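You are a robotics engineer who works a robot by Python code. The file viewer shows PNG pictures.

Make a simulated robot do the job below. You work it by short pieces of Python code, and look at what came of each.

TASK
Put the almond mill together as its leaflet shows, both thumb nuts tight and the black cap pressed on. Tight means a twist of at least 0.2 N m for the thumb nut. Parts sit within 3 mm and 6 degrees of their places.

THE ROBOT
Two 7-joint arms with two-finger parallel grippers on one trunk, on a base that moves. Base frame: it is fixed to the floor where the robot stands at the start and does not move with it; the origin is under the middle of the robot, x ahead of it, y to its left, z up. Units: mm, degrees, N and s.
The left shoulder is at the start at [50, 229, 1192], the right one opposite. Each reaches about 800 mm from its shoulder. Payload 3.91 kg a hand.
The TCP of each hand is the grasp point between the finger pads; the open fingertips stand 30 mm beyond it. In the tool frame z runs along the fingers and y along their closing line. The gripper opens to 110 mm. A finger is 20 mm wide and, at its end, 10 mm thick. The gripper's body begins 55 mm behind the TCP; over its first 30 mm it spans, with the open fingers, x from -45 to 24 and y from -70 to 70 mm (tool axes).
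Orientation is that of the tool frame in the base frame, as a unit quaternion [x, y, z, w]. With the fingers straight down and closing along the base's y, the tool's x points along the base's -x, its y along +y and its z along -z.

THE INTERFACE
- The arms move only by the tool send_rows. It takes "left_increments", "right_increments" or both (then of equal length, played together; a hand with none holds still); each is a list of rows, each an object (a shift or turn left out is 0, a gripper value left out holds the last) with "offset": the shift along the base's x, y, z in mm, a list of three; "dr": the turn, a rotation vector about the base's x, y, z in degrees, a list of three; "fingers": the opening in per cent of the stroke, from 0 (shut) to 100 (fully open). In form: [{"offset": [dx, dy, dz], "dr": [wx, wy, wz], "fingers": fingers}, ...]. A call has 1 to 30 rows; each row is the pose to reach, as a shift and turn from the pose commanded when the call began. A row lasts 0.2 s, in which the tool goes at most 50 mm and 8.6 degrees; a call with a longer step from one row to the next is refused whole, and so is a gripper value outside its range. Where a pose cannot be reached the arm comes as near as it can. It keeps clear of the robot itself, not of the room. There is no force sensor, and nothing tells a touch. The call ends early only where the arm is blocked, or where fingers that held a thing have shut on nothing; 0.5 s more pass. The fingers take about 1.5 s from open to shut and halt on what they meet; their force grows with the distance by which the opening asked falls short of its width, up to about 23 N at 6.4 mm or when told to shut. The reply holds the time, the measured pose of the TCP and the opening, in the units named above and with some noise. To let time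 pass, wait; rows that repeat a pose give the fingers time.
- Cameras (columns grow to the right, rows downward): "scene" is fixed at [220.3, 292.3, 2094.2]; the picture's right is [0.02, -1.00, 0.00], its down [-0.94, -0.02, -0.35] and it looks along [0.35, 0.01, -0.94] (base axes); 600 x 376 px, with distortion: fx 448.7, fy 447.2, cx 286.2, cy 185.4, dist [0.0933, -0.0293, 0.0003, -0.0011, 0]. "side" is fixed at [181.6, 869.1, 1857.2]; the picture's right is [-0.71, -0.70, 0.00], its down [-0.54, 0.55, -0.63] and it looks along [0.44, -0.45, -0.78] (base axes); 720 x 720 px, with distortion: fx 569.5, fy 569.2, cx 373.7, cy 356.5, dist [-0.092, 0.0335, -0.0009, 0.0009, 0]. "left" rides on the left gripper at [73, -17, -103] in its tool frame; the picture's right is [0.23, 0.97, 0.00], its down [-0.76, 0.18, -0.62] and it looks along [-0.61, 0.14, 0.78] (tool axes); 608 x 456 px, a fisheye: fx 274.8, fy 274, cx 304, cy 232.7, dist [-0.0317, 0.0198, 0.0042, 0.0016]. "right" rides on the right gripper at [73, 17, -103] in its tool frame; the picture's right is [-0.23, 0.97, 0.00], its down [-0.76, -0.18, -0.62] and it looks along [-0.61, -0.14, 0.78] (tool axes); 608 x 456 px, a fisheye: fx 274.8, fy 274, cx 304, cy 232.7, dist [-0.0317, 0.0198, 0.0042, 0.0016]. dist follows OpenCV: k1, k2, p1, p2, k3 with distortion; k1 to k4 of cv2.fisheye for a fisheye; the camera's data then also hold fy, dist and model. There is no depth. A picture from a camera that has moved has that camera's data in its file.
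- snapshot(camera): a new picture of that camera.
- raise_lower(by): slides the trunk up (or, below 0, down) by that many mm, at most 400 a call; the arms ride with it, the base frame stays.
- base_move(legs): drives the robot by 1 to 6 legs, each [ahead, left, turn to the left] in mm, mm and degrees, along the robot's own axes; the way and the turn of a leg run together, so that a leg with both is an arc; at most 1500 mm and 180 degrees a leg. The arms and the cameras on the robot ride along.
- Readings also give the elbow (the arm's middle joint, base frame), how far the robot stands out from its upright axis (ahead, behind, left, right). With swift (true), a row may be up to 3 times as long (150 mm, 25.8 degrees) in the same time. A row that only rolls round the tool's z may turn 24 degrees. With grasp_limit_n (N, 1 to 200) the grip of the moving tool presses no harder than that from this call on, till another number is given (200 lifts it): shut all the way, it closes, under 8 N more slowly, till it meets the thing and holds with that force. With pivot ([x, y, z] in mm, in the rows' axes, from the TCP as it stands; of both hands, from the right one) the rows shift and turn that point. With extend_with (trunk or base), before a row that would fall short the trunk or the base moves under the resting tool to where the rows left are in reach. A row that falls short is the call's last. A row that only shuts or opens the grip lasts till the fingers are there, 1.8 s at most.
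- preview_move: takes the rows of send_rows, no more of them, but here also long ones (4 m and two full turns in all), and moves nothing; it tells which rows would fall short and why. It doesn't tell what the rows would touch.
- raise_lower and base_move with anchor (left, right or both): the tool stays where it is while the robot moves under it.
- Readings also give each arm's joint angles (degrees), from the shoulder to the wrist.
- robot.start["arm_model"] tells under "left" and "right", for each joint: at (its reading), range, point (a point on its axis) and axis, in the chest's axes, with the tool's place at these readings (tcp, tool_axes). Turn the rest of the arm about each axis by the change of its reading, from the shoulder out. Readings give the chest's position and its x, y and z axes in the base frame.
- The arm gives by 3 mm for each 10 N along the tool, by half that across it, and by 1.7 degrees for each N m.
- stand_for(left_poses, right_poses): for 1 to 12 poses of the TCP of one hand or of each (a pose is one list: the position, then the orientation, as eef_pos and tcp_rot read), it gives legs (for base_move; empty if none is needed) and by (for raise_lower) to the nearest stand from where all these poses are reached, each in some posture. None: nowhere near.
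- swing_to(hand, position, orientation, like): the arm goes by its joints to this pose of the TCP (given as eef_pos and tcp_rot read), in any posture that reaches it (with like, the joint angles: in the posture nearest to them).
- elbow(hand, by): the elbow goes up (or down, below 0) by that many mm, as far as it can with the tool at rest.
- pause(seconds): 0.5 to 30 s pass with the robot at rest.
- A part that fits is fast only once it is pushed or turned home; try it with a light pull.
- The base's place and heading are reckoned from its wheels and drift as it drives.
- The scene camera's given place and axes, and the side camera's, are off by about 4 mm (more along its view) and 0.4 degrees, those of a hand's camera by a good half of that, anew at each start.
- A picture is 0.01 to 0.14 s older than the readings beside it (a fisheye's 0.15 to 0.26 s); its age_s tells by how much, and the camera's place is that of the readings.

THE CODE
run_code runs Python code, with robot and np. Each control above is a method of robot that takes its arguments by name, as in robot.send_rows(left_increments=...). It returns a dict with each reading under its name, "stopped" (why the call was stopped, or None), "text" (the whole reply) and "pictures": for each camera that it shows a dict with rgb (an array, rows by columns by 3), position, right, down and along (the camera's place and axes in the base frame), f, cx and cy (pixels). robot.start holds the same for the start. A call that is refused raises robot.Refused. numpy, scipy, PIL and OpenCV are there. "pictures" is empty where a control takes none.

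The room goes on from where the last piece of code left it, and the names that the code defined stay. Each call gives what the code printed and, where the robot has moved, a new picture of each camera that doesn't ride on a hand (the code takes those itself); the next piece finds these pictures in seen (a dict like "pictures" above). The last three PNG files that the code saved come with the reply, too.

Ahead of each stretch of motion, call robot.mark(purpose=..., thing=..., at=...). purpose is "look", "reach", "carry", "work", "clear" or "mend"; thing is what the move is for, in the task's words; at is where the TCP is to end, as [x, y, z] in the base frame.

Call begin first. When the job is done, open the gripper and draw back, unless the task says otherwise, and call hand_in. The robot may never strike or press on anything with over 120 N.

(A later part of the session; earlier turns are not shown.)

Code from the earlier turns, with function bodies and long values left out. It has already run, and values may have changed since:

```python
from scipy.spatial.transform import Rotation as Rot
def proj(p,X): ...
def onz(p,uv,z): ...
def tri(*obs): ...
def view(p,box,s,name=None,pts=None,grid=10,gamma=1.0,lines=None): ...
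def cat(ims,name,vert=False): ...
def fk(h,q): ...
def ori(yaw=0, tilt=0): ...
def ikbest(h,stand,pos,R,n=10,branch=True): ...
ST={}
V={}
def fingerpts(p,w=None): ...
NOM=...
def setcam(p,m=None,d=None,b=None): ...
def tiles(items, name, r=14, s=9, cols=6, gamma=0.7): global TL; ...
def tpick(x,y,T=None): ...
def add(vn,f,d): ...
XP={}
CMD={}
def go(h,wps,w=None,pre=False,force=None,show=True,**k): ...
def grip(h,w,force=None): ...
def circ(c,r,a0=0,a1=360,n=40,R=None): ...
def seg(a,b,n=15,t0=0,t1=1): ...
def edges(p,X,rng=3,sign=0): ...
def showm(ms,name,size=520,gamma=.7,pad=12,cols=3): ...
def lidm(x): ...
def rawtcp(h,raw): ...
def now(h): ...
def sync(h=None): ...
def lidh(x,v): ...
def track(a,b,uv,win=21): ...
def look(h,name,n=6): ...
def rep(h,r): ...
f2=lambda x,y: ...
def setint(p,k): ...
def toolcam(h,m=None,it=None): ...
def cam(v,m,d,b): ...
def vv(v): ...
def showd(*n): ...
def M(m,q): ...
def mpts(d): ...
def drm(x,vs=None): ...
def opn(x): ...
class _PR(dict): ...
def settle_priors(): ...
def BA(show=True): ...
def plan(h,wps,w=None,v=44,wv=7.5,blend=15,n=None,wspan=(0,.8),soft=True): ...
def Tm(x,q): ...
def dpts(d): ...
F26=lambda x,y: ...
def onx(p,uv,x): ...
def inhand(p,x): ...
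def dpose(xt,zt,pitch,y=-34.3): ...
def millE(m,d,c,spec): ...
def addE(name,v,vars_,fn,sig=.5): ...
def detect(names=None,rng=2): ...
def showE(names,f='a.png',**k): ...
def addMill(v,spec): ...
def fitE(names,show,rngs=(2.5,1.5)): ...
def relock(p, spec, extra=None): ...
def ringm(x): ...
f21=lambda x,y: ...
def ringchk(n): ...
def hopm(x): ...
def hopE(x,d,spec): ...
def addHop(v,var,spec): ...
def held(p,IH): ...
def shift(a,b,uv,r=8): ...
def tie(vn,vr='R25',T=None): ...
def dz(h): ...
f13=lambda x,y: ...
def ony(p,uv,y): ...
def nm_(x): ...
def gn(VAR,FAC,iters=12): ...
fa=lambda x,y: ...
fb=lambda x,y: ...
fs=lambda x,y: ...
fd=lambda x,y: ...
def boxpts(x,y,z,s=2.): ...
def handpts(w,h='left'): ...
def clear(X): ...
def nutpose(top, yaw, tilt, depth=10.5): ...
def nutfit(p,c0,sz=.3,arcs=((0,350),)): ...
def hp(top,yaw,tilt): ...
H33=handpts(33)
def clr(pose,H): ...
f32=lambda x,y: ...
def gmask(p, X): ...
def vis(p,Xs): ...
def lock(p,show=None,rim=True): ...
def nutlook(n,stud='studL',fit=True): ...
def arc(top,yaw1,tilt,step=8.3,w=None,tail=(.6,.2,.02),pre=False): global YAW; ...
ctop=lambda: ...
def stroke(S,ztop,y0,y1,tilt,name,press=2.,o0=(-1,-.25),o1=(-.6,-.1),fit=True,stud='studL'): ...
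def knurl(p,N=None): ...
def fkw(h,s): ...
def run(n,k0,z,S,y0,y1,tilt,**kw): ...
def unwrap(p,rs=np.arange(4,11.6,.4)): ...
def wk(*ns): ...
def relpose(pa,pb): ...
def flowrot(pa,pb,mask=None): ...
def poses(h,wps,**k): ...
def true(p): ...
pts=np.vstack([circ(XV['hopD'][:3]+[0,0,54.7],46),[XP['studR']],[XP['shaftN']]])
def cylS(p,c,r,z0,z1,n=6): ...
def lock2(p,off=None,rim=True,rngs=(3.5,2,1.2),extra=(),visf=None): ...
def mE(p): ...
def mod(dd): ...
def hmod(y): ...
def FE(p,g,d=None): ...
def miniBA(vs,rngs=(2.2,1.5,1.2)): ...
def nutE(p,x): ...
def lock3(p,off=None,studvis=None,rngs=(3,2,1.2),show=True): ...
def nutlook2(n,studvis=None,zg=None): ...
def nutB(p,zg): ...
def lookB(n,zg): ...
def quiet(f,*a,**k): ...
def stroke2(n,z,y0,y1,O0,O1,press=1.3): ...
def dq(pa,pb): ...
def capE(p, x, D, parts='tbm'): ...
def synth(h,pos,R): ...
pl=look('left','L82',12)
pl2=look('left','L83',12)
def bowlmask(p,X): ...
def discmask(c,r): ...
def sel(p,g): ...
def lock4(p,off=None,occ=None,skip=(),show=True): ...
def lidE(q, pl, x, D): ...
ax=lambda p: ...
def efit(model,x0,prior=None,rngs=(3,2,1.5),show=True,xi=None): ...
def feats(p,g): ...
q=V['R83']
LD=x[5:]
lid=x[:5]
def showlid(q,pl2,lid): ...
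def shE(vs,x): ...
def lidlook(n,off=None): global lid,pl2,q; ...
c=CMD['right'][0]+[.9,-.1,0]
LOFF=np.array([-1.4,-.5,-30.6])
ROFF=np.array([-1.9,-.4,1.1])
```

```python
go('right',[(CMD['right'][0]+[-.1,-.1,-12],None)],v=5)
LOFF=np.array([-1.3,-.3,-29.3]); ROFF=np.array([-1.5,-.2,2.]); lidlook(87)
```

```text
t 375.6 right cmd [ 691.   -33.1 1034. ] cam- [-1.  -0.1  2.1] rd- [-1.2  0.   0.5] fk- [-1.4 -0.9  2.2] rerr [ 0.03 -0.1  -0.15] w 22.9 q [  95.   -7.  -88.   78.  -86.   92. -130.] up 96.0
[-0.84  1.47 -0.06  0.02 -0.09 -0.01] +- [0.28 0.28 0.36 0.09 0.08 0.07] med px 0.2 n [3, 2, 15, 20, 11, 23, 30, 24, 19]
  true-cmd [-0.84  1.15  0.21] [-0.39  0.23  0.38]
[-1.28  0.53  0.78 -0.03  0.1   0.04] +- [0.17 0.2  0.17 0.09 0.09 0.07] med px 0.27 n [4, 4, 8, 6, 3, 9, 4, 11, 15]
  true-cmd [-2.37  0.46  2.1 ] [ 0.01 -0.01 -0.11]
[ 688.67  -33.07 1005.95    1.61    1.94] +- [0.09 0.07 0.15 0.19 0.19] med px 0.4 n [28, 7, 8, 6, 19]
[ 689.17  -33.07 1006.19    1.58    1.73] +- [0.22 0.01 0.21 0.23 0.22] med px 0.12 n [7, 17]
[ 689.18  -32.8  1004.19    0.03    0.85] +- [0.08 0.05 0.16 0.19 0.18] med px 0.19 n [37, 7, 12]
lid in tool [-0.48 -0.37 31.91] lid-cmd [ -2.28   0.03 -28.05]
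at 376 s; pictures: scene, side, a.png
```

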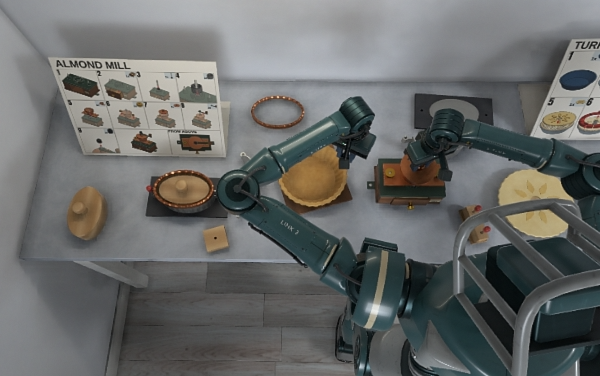

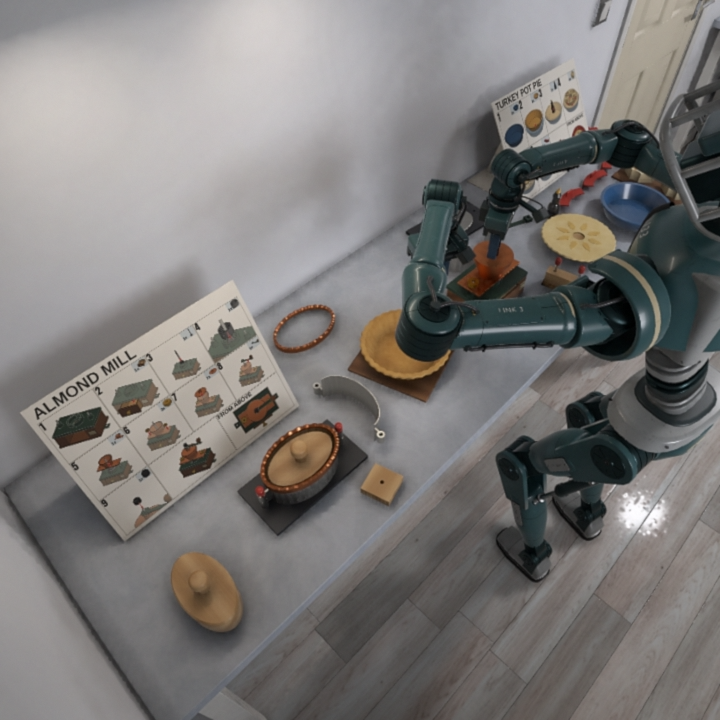

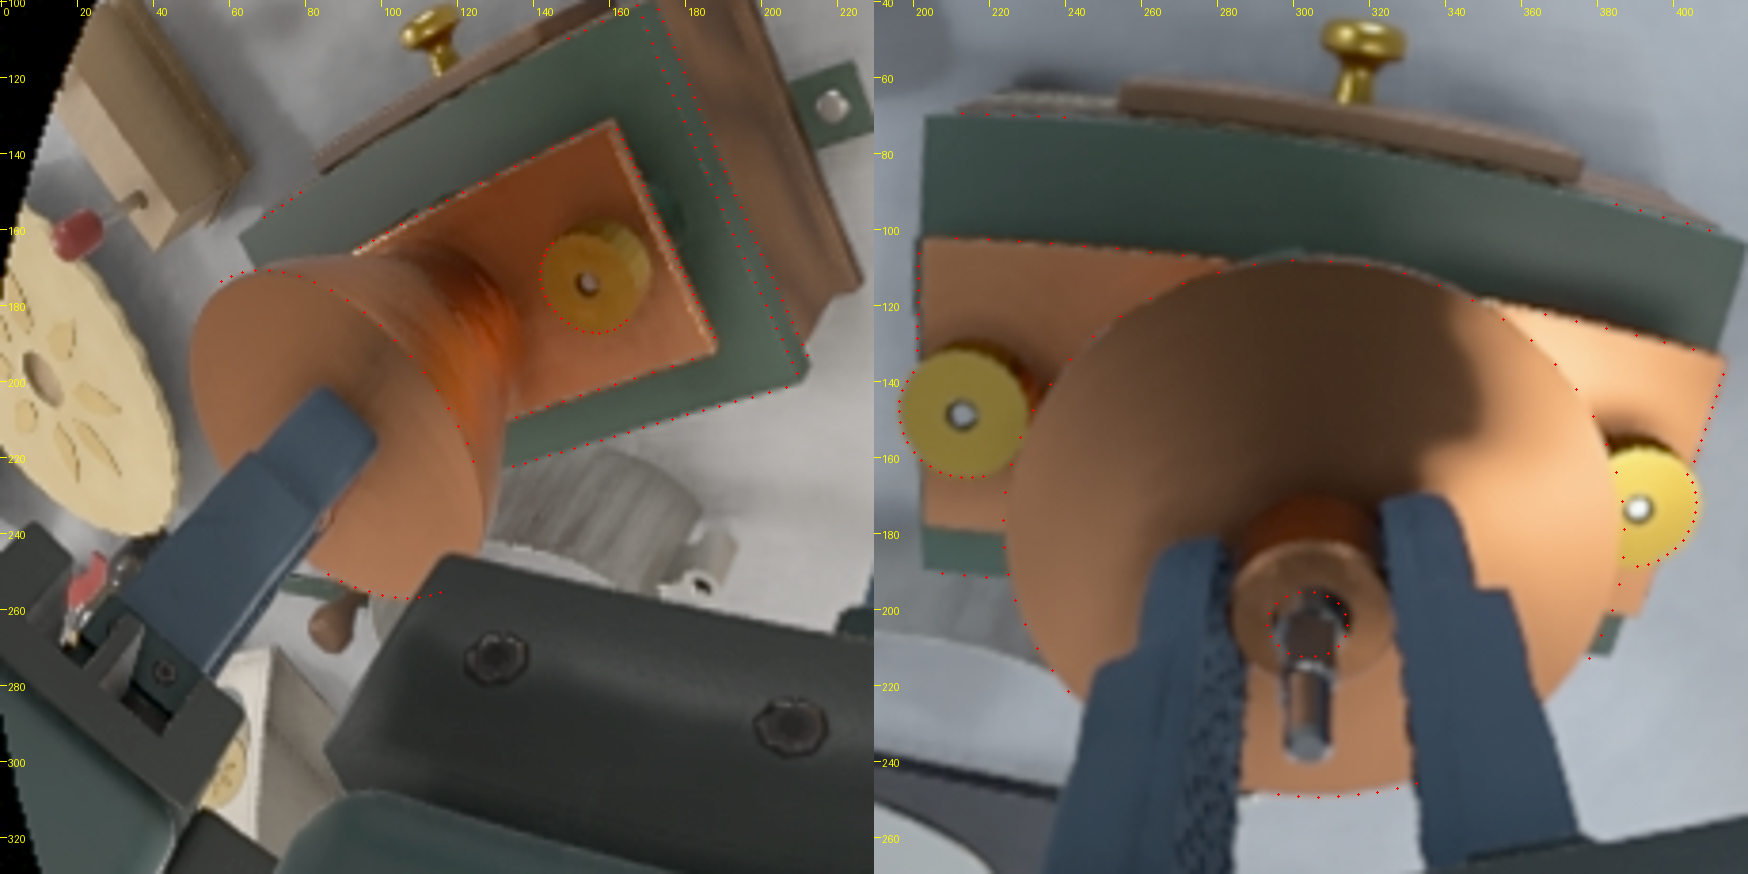

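```python
K=[XP['crankhole'],XP['crankknob'],XP['crankend']]; print(K)
ims=[]
for n,p in V.items():
    if p['h'] not in NOM: continue
    u=proj(p,np.array(K)); dist=np.linalg.norm(p['position']-K[0])
    if (u[:,1]>10).all() and (u[:,1]<262).all() and (np.hypot(u[:,0]-304,u[:,1]-232)<295).all(): ims.append((dist,n))
ims.sort(); print([(n,round(d)) for d,n in ims[:25]])
def crop(p,X,pad=14,size=600,gamma=.6,pts=None):
    u=proj(p,np.array(X)); c=(u.min(0)+u.max(0))/2; r=int((u.max(0)-u.min(0)).max()/2+pad); return view(p,(int(c[0])-r,int(c[1])-r,int(c[0])+r,int(c[1])+r),size/(2*r),gamma=gamma,pts=pts,grid=20)
ns=[n for d,n in ims[:1]]+['R25','R30','L82']
cat([cat([crop(V[n],K,size=750) for n in ns[i:i+2]],None) for i in(0,2)],'a.png',True)
```

```text
[array([ 791.239, -370.331,  871.351]), array([ 821.335, -287.169,  888.914]), array([ 825.224, -278.399,  862.82 ])]
[('R28', 342), ('R30', 342), ('R25', 342), ('R29', 343), ('L16', 437), ('L15', 437), ('L29', 442), ('L14', 442), ('L28', 453), ('L8', 453), ('L13', 454), ('R87', 459), ('R86', 464), ('R85', 476), ('R84', 484), ('L48a', 486), ('L44a', 487), ('L45a', 487), ('L42a', 487), ('L47a', 487), ('L41a', 487), ('L46a', 487), ('L40a', 488), ('L39a', 488), ('L43a', 488)]
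at 376 s; pictures: a.png
```

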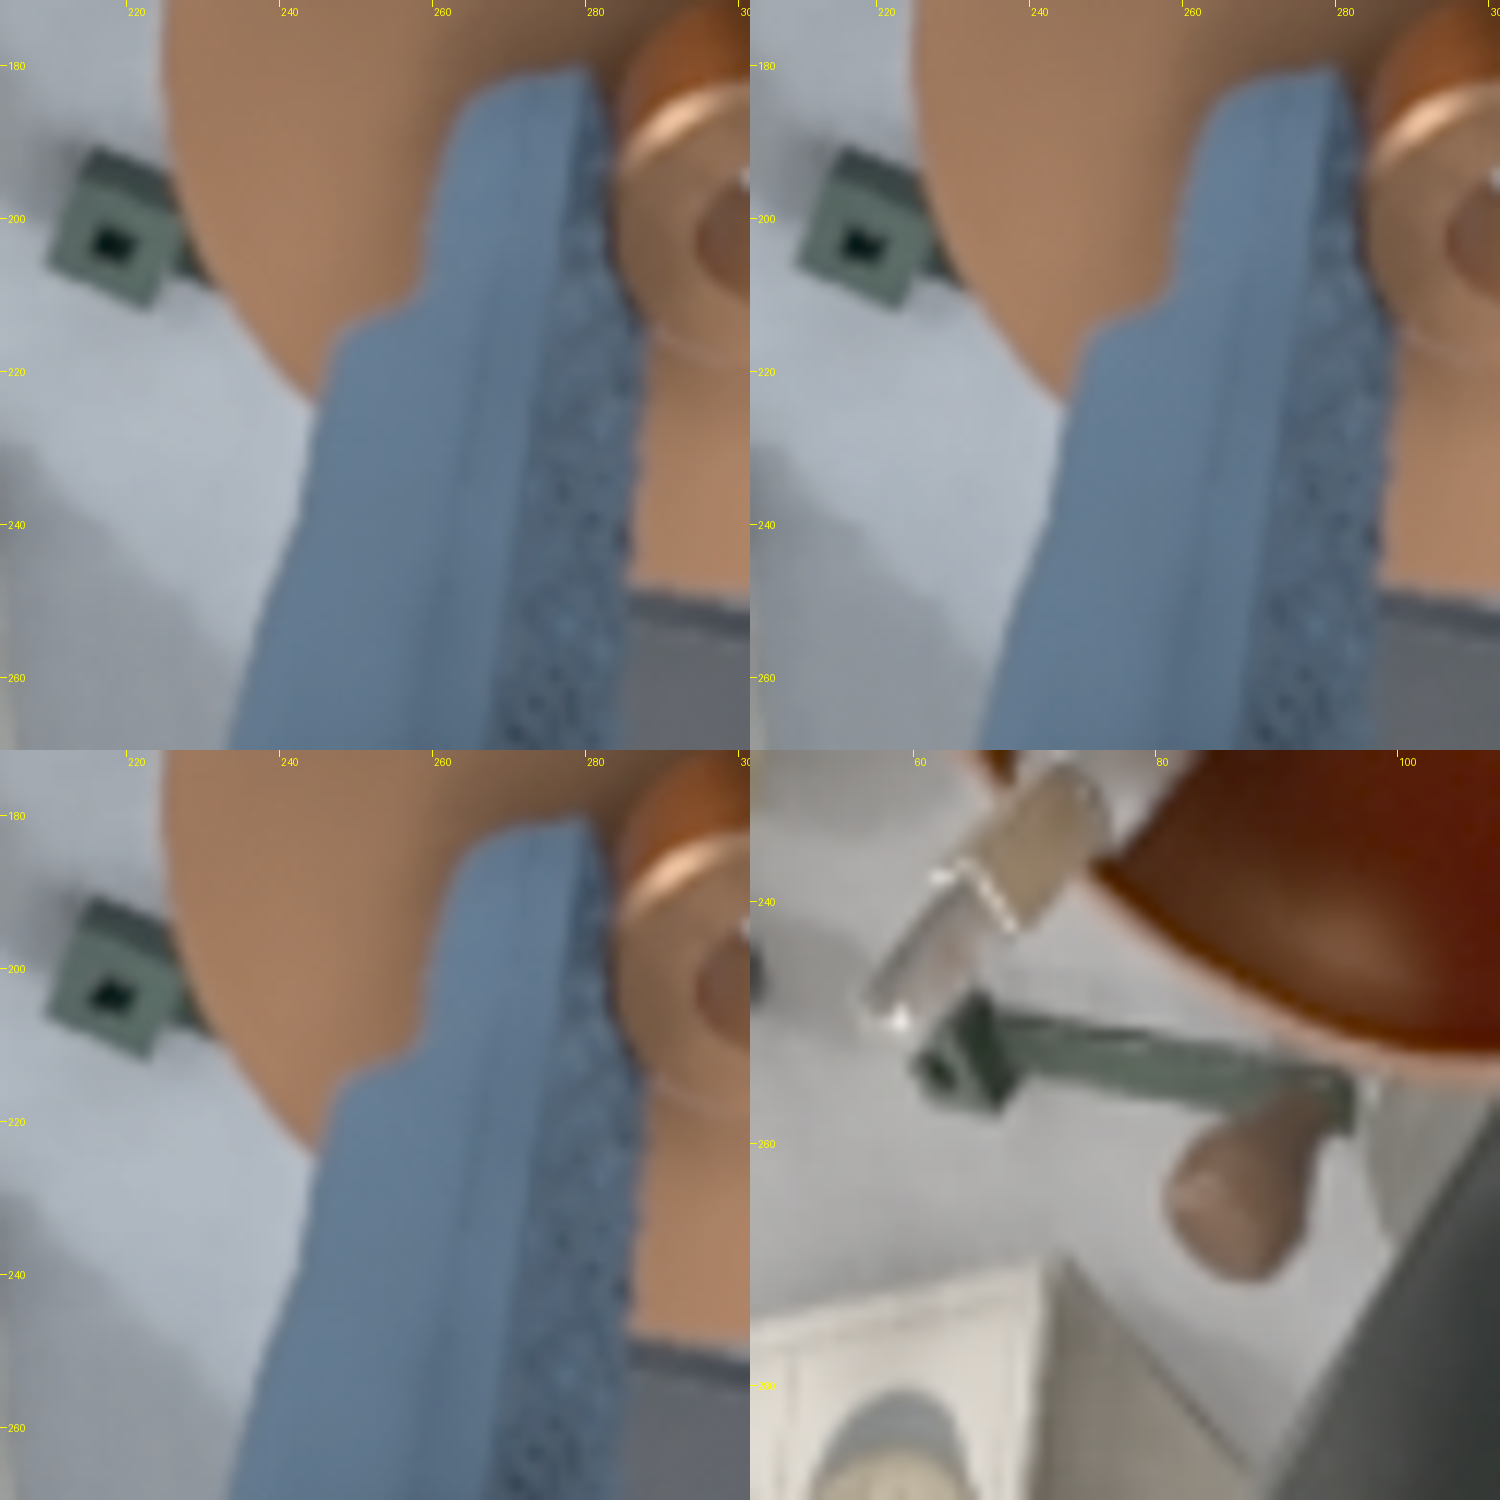

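```python
sc=look('scene','C87',8); sd_=look('side','S87',8)
print('leaflet',onz(sc,(529,138),862),onz(sc,(571,40),1125))
cat([view(sc,(480,110,600,200),7,gamma=.7),view(sd_,(510,165,600,245),7.9,gamma=.7)],'a.png')
p0,R0c=CMD['right']; KH=XP['crankhole']
wps=[(p0+[0,0,70],None),((730,-190,1100),ori(-45,0)),((791,-368,1010),ori(-110,0)),((791.2,-370.3,935),None)]
rows,_=plan('right',wps+[((791.2,-370.3,893),None)]); print(len(rows),robot.preview_move(right_increments=rows)['text'])
for ps in poses('right',wps): print(ps[0].round(),(ps[0]+ps[1].apply([73,17,-103])).round(),clr(ps,H33))
for yw,pos in((-110,(791,-370,893)),(-190,(740,-250,1080)),(90,(689,-34,1095)),(90,(689,-34,1056))):
    q_,e,el=ikbest('right',(270.7,-69.2,-11.95,1187),pos,ori(yw,0)); print(yw,q_.round(),round(e,1),el.round())
```

```text
leaflet [ 845.3   -404.285  862.   ] [ 986.93  -397.335 1125.   ]
26 every row is in reach
[ 691.  -33. 1055.] [ 617.  -45. 1158.] 11.3
[ 691.  -35. 1095.] [ 617.  -46. 1198.] 18.5
[ 695.  -48. 1104.] [ 620.  -51. 1207.] 24.3
[ 699.  -65. 1103.] [ 624.  -59. 1206.] 23.9
[ 703.  -82. 1103.] [ 630.  -67. 1206.] 28.8
[ 707.  -99. 1102.] [ 637.  -75. 1205.] 41.1
[ 712. -117. 1102.] [ 645.  -83. 1205.] 56.8
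[ 716. -134. 1101.] [ 654.  -92. 1204.] 71.1
[ 720. -151. 1101.] [ 664. -101. 1204.] 80.7
[ 725. -168. 1101.] [ 675. -112. 1204.] 93.5
[ 729. -186. 1100.] [ 687. -123. 1203.] 108.5
[ 735. -205. 1093.] [ 702. -138. 1196.] 124.4
[ 742. -225. 1082.] [ 717. -154. 1185.] 143.0
[ 749. -245. 1072.] [ 733. -172. 1175.] 163.9
[ 756. -265. 1062.] [ 750. -190. 1165.] 174.9
[ 763. -285. 1052.] [ 766. -210. 1155.] 181.3
[ 770. -305. 1042.] [ 783. -232. 1145.] 186.0
[ 776. -325. 1032.] [ 799. -254. 1135.] 194.7
[ 783. -346. 1021.] [ 815. -278. 1124.] 207.8
[ 790. -364. 1008.] [ 829. -300. 1111.] 221.8
[ 791. -369.  972.] [ 832. -306. 1075.] 215.2
[ 791. -370.  946.] [ 832. -307. 1049.] 210.6
[ 791. -370.  937.] [ 832. -307. 1040.] 209.7
[ 791. -370.  935.] [ 832. -308. 1038.] 209.6
[ 791. -370.  935.] [ 832. -308. 1038.] 209.6
-110 [ 82.  28. -97.  66. -92.  78. -43.] 0.0 [ 521. -486. 1147.]
-190 [ 111.   22. -105.   85.  -70.   85.   57.] 0.0 [ 523. -457. 1287.]
90 [ 121.   -9. -108.   76.  -54.   78.  154.] 0.0 [ 545. -293. 1336.]
90 [ 114.   -8. -107.   78.  -62.   77.  157.] 0.0 [ 559. -299. 1305.]
at 376 s; pictures: scene, side, a.png
```

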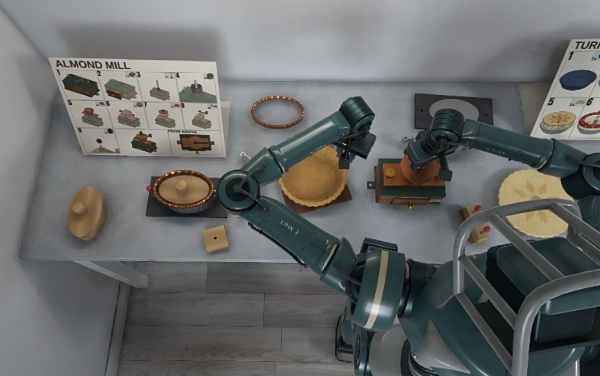

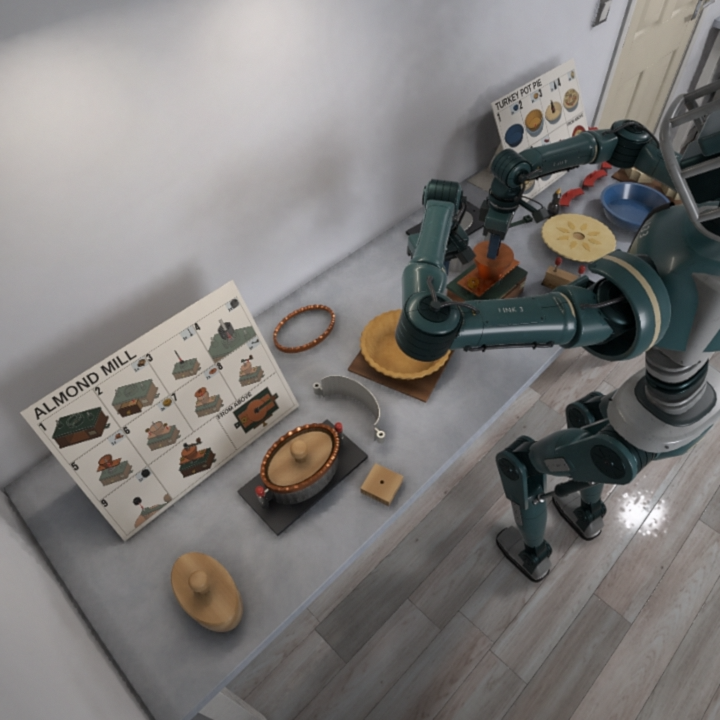

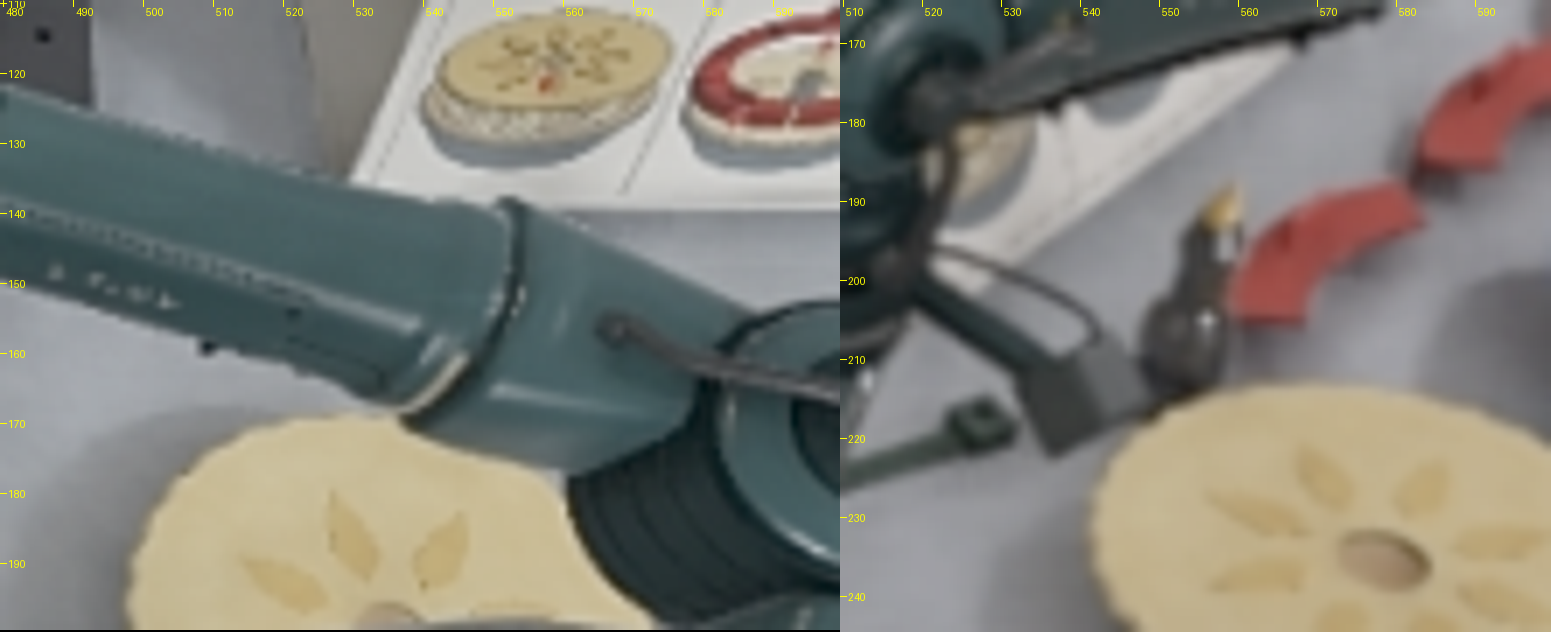

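```python
print('beak',tri((sd_,(559,188)),(V['L82'],(18.5,271))))
robot.mark(purpose='clear',thing='lid',at=(p0+[0,0,70]).round().tolist())
grip('right',36)
q=look('right','R88',12); lock4(q,off=np.array([-2,0,1.5]),occ=discmask(np.array([689.5,-33.2,1004.5]),50),skip=('ri','mR','mL','rn'))
robot.mark(purpose='reach',thing='crank',at=[791,-370,893])
go('right',wps)
q=look('right','R89',12); pl2=look('left','L89',16); lock4(pl2,off=pl['off'],occ=discmask(np.array([689.5,-33.2,1004.5]),50))
view(q,(0,0,608,456),2,'a.png',pts=K,grid=50,gamma=.7)
cat([view(pl2,(35,155,145,265),7,gamma=.7),view(V['R88'],(265,175,345,255),9.6,gamma=.7)],'b.png')
```

```text
beak (array([ 758.8, -448.6,  945.9]), [[0.0, 0.0], [0.0, 0.1]])
t 376.2 right cmd [ 691.   -33.1 1034. ] cam- [-1.8  0.8  1.5] rd- [-1.7  2.3  2.6] fk- [-2.   0.5  2.3] rerr [ 0.06 -0.13 -0.2 ] w 35.2 q [  95.   -7.  -88.   78.  -86.   92. -129.] up 96.0
[-1.38  0.03 -0.05 -0.04  0.1   0.1 ] +- [0.17 0.2  0.16 0.09 0.09 0.07] med px 0.32 n [5, 4, 8, 6, 3, 9, 7, 12, 15]
  true-cmd [-3.08  1.58  1.99] [ 0.01 -0.03 -0.1 ]
t 381.4 right cmd [ 791.2 -370.3  935. ] cam- [-1.3 -0.6  1.6] rd- [-2.3  0.3 -0.1] fk- [-2.4 -0.5  0. ] rerr [-0.01 -0.13 -0.09] w 35.9 q [ 87.  29. -96.  69. -90.  82. -42.] up 96.0
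[-0.61  1.16  0.3   0.06 -0.1   0.17] +- [0.28 0.27 0.36 0.09 0.08 0.07] med px 0.16 n [5, 1, 15, 20, 11, 26, 30, 22, 20]
  true-cmd [-1.12  0.8  -0.1 ] [-0.35  0.23  0.57]
at 381 s; pictures: scene, side, a.png, b.png
```

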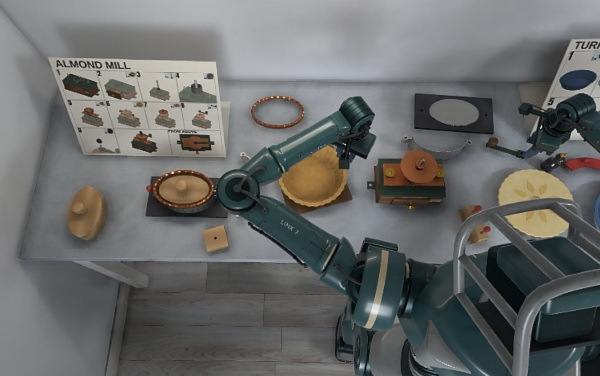

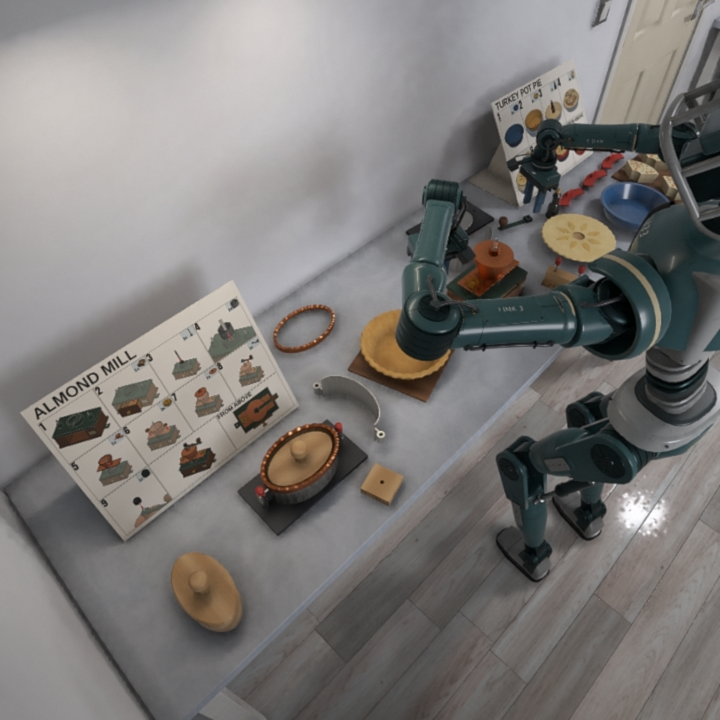

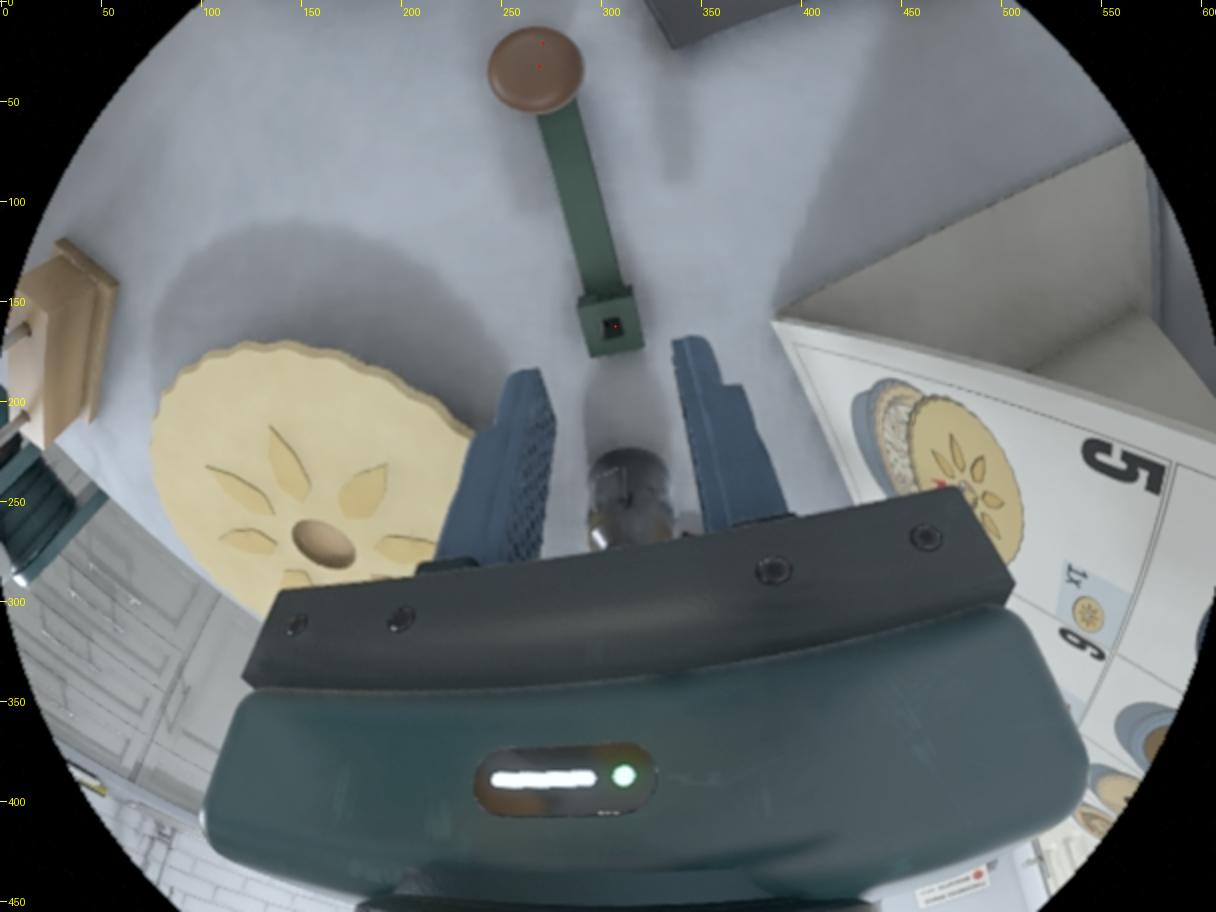

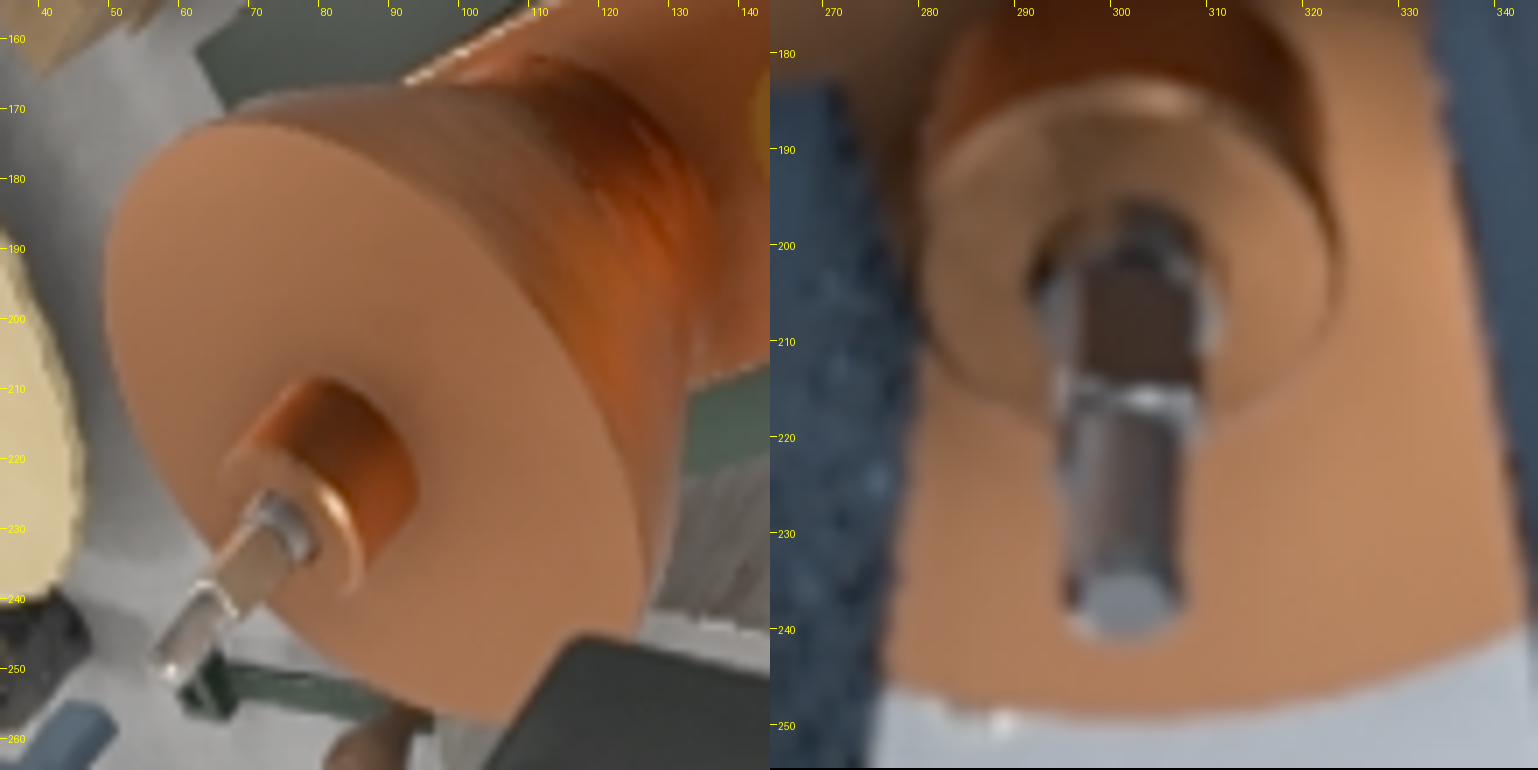

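```python
def Tk(x,Q):
    # x: hub top centre, heading of the arm, pitch (knob down +), roll
    R=Rot.from_euler('ZYX',[x[3],x[4] if len(x)>4 else 0,x[5] if len(x)>5 else 0],degrees=True); return x[:3]+R.apply(Q)
def crE(p,x,D,parts='oOhak'):
    a,b,w,za,L,rk,zk=D; o=[]
    if 'o' in parts: o+=[seg((-a,-a,0),(-a,a,0),8,.15,.85)]
    if 'O' in parts: o+=[seg((-a,-a,0),(a,-a,0),8,.1,.9),seg((-a,a,0),(a,a,0),8,.1,.9)]
    if 'n' in parts: o+=[seg((a,-a,0),(a,a,0),8,.15,.85)]
    if 'h' in parts: o+=[seg(u,v,4,.25,.75) for u,v in(((-b,-b,0),(b,-b,0)),((b,-b,0),(b,b,0)),((b,b,0),(-b,b,0)),((-b,b,0),(-b,-b,0)))]
    if 'a' in parts: o+=[seg((18,s*w,za),(66,s*w,za),14) for s in(1,-1)]
    if 'k' in parts: o+=[circ((L,0,zk),rk,-140,140,24)]
    return [(p,Tk(x,X)) for X in o]
c0=onz(q,(305.7,163.7),871.4)
x=efit(lambda x:crE(q,x[:4],x[4:],'oOnhak'),np.r_[c0,70,10,3.8,7,-7.5,88,13,20],[2,2,.2,3,1,1,1,1,4,2,1],rngs=(4,2.5,1.5,1.2)); kx=x[:4]; KD=x[4:]
print('rel cmd',(kx[:3]-q['tcp']).round(2))
def sqE(p,x,faces):
    # x: centre x,y, heading, half width, z top, z bottom
    R=Rot.from_euler('z',x[2],degrees=True); h=x[3]; P_=lambda a,b,z:np.r_[x[0],x[1],0]+R.apply([a*h,b*h,z]); o=[]
    for f in faces:
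        if len(f)==2: o.append(seg(P_(*f,x[5]),P_(*f,x[4]),6,.15,.8))
        else: o.append(seg(P_(*f[:2],x[f[4]]),P_(*f[2:4],x[f[4]]),6,.18,.82))
    return [(p,X) for X in o]
q8=V['R88']
md=lambda x:sqE(q8,x,[(-1,1),(-1,-1),(1,-1),(-1,-1,-1,1,4),(-1,-1,-1,1,5)])+sqE(pl2,x,[(1,1),(-1,-1),(-1,1,1,1,5)])
sq=efit(md,[689.4,-33.3,0,3.5,1033.5,1022.5],[1,1,5,.3,2,2],rngs=(2,1.5,1.2))
cat([crop(q,[kx[:3]],25,700,pts=np.vstack([b for a,b in crE(q,kx,KD,'oOnhak')])),crop(q,[kx[:3],K[1]],30,700,pts=np.vstack([b for a,b in crE(q,kx,KD,'oOnhak')]))],'a.png'); showm(md(sq),'b.png',700,pad=8)
```

```text
[ 789.94 -370.17  871.4    69.84    9.92    3.63    6.78   -8.48   87.8    12.31   20.68] +- [0.08 0.1  0.2  0.08 0.05 0.09 0.06 0.68 0.17 0.09 0.86] med px 0.12 n [8, 8, 8, 8, 4, 4, 2, 4, 14, 14, 24]
rel cmd [  0.54   0.3  -64.35]
[ 689.63  -32.93    0.56    3.16 1033.89 1020.97] +- [0.12 0.07 1.31 0.05 0.23 0.18] med px 0.16 n [6, 5, 5, 6, 4, 4, 4, 5]
at 381 s; pictures: a.png, b.png
```

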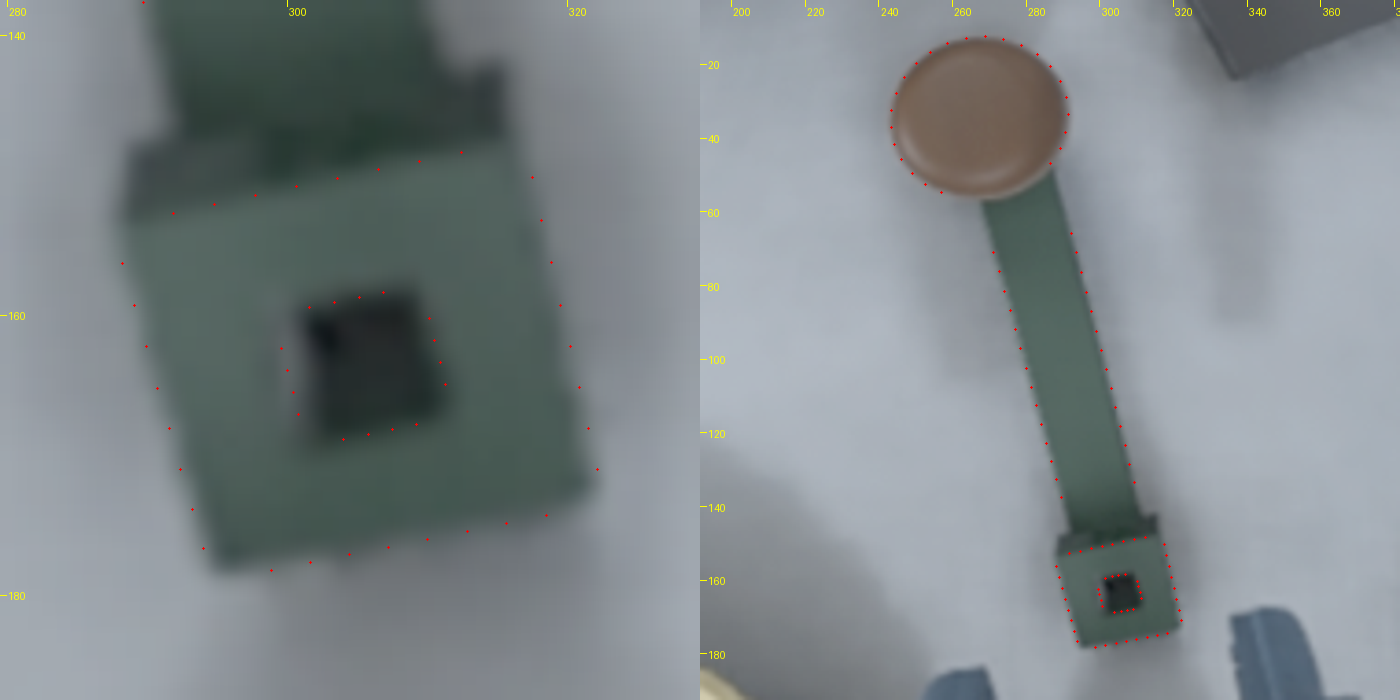

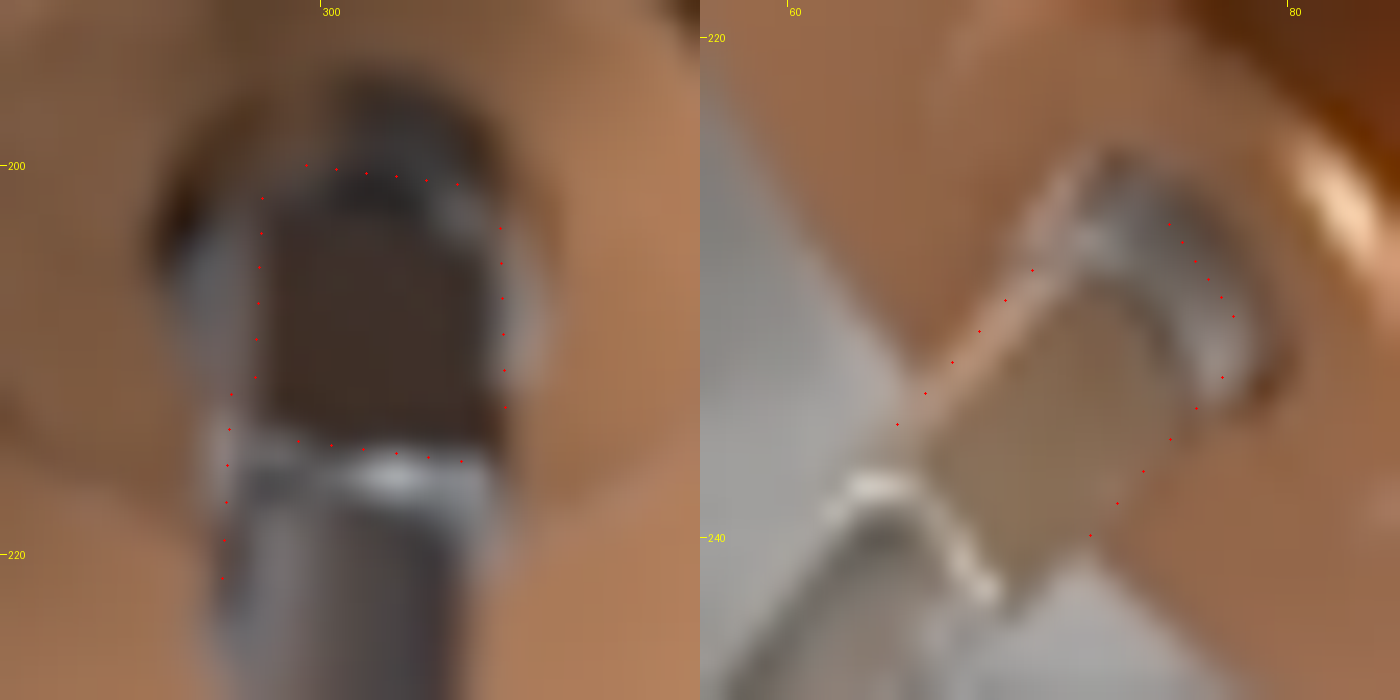

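```python
go('right',[(CMD['right'][0]+[.6,.6,-41.2],ori(-110.1,0))],w=30,v=25)
q=look('right','R90',12)
x=efit(lambda x:crE(q,x,KD,'oOnhak'),kx,[2,2,3,2],rngs=(4,2.5,1.5,1.2)); t,R=true(q); print('in tool',R.inv().apply(x[:3]-t).round(2))
view(q,(230,130,380,260),6,'a.png',gamma=.6,pts=np.vstack([a[1] for a in crE(q,x,KD,'oOnhak')]))
```

```text
t 382.7 right cmd [ 791.8 -369.7  893.8] cam- [-0.3 -1.4  0.2] rd- [ 0.4 -1.2  0.1] fk- [-0.2  0.1  0.5] rerr [ 0.02 -0.07 -0.03] w 29.8 q [ 84.  27. -99.  66. -90.  77. -43.] up 96.0
[ 791.13 -370.91  870.62   69.83] +- [0.05 0.05 0.1  0.05] med px 0.19 n [8, 8, 8, 8, 4, 4, 1, 4, 14, 14, 23]
in tool [-0.21 -0.74 23.35]
at 383 s; pictures: scene, side, a.png
```

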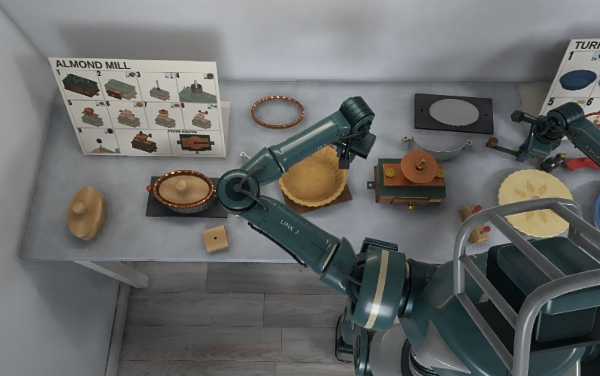

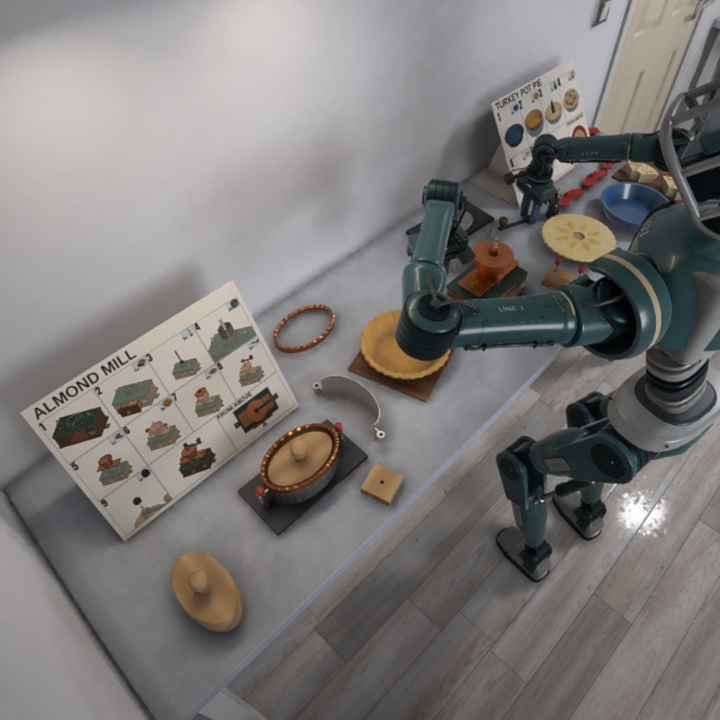

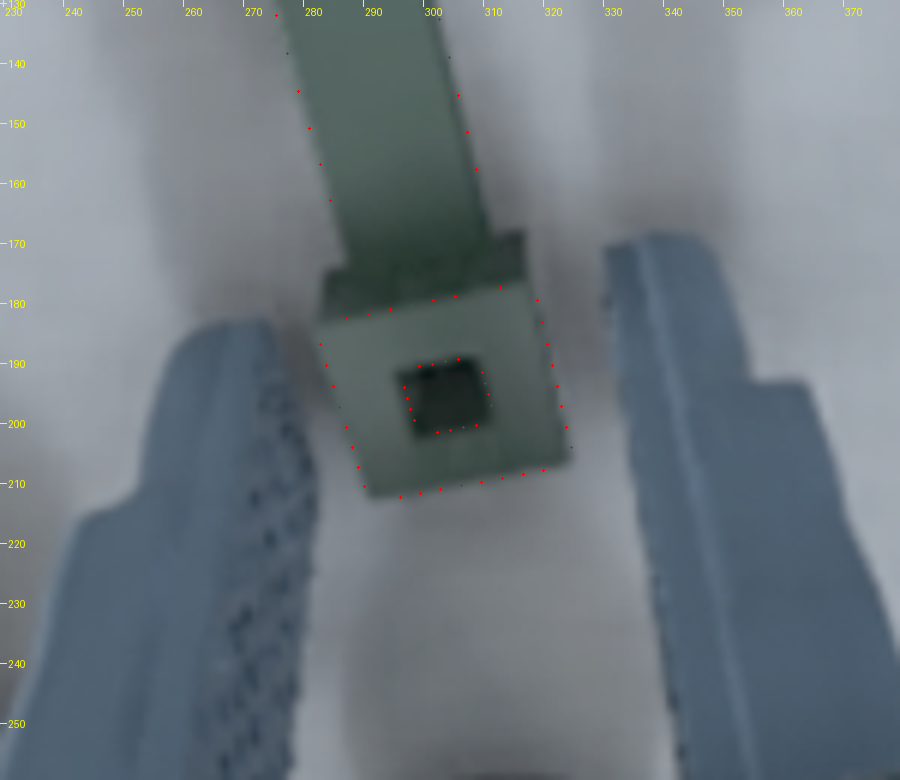

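```python
wps=[((787,-358,950),ori(-113,0)),((745,-215,1060),ori(-190,0)),((700,-90,1098),ori(-255,0)),((691,-33,1091),ori(-269.6,0))]
rows,_=plan('right',wps+[((691,-33,1056),None)],wv=7.9); txt=robot.preview_move(right_increments=rows)['text']; print(len(rows),txt); assert 'every row' in txt
grip('right',0)
q=look('right','R91',12); x=efit(lambda x:crE(q,x,KD,'onhak'),x,[2,2,3,2],rngs=(3,2.5,1.5,1.2)); t,R=true(q); KI=R.inv().apply(x[:3]-t); print('in tool',KI.round(2))
assert 17<ST['right_gripper_width']<21
robot.mark(purpose='carry',thing='crank',at=[690,-33,1057])
go('right',wps,wv=7.9)
q=look('right','R92',12); pl2=look('left','L92',12)
cat([view(pl2,(0,150,170,320),5,gamma=.7,grid=20),view(q,(160,0,450,290),3,gamma=.7,grid=20,pts=pts)],'a.png')
```

```text
26 every row is in reach
t 383.3 right cmd [ 791.8 -369.7  893.8] cam- [-0.3 -1.3  0.3] rd- [ 0.4 -1.   0.2] fk- [-0.2  0.1  0.5] rerr [ 0.03 -0.07 -0.02] w 19.6 q [ 84.  27. -99.  66. -90.  77. -43.] up 96.0
[ 791.59 -371.3   871.17   70.21] +- [0.07 0.05 0.1  0.06] med px 0.16 n [8, 8, 4, 4, 0, 4, 14, 14, 23]
in tool [-0.55 -0.08 22.89]
t 388.4 right cmd [ 691.  -33. 1091.] cam- [ 0.2 -0.3  0.6] rd- [-0.3 -1.  -1.1] fk- [ 0.5 -0.7 -0.2] rerr [-0.1  -0.05 -0.21] w 19.6 q [109.  -7. -94.  75. -70.  88. 159.] up 96.0
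at 388 s; pictures: scene, side, a.png
```

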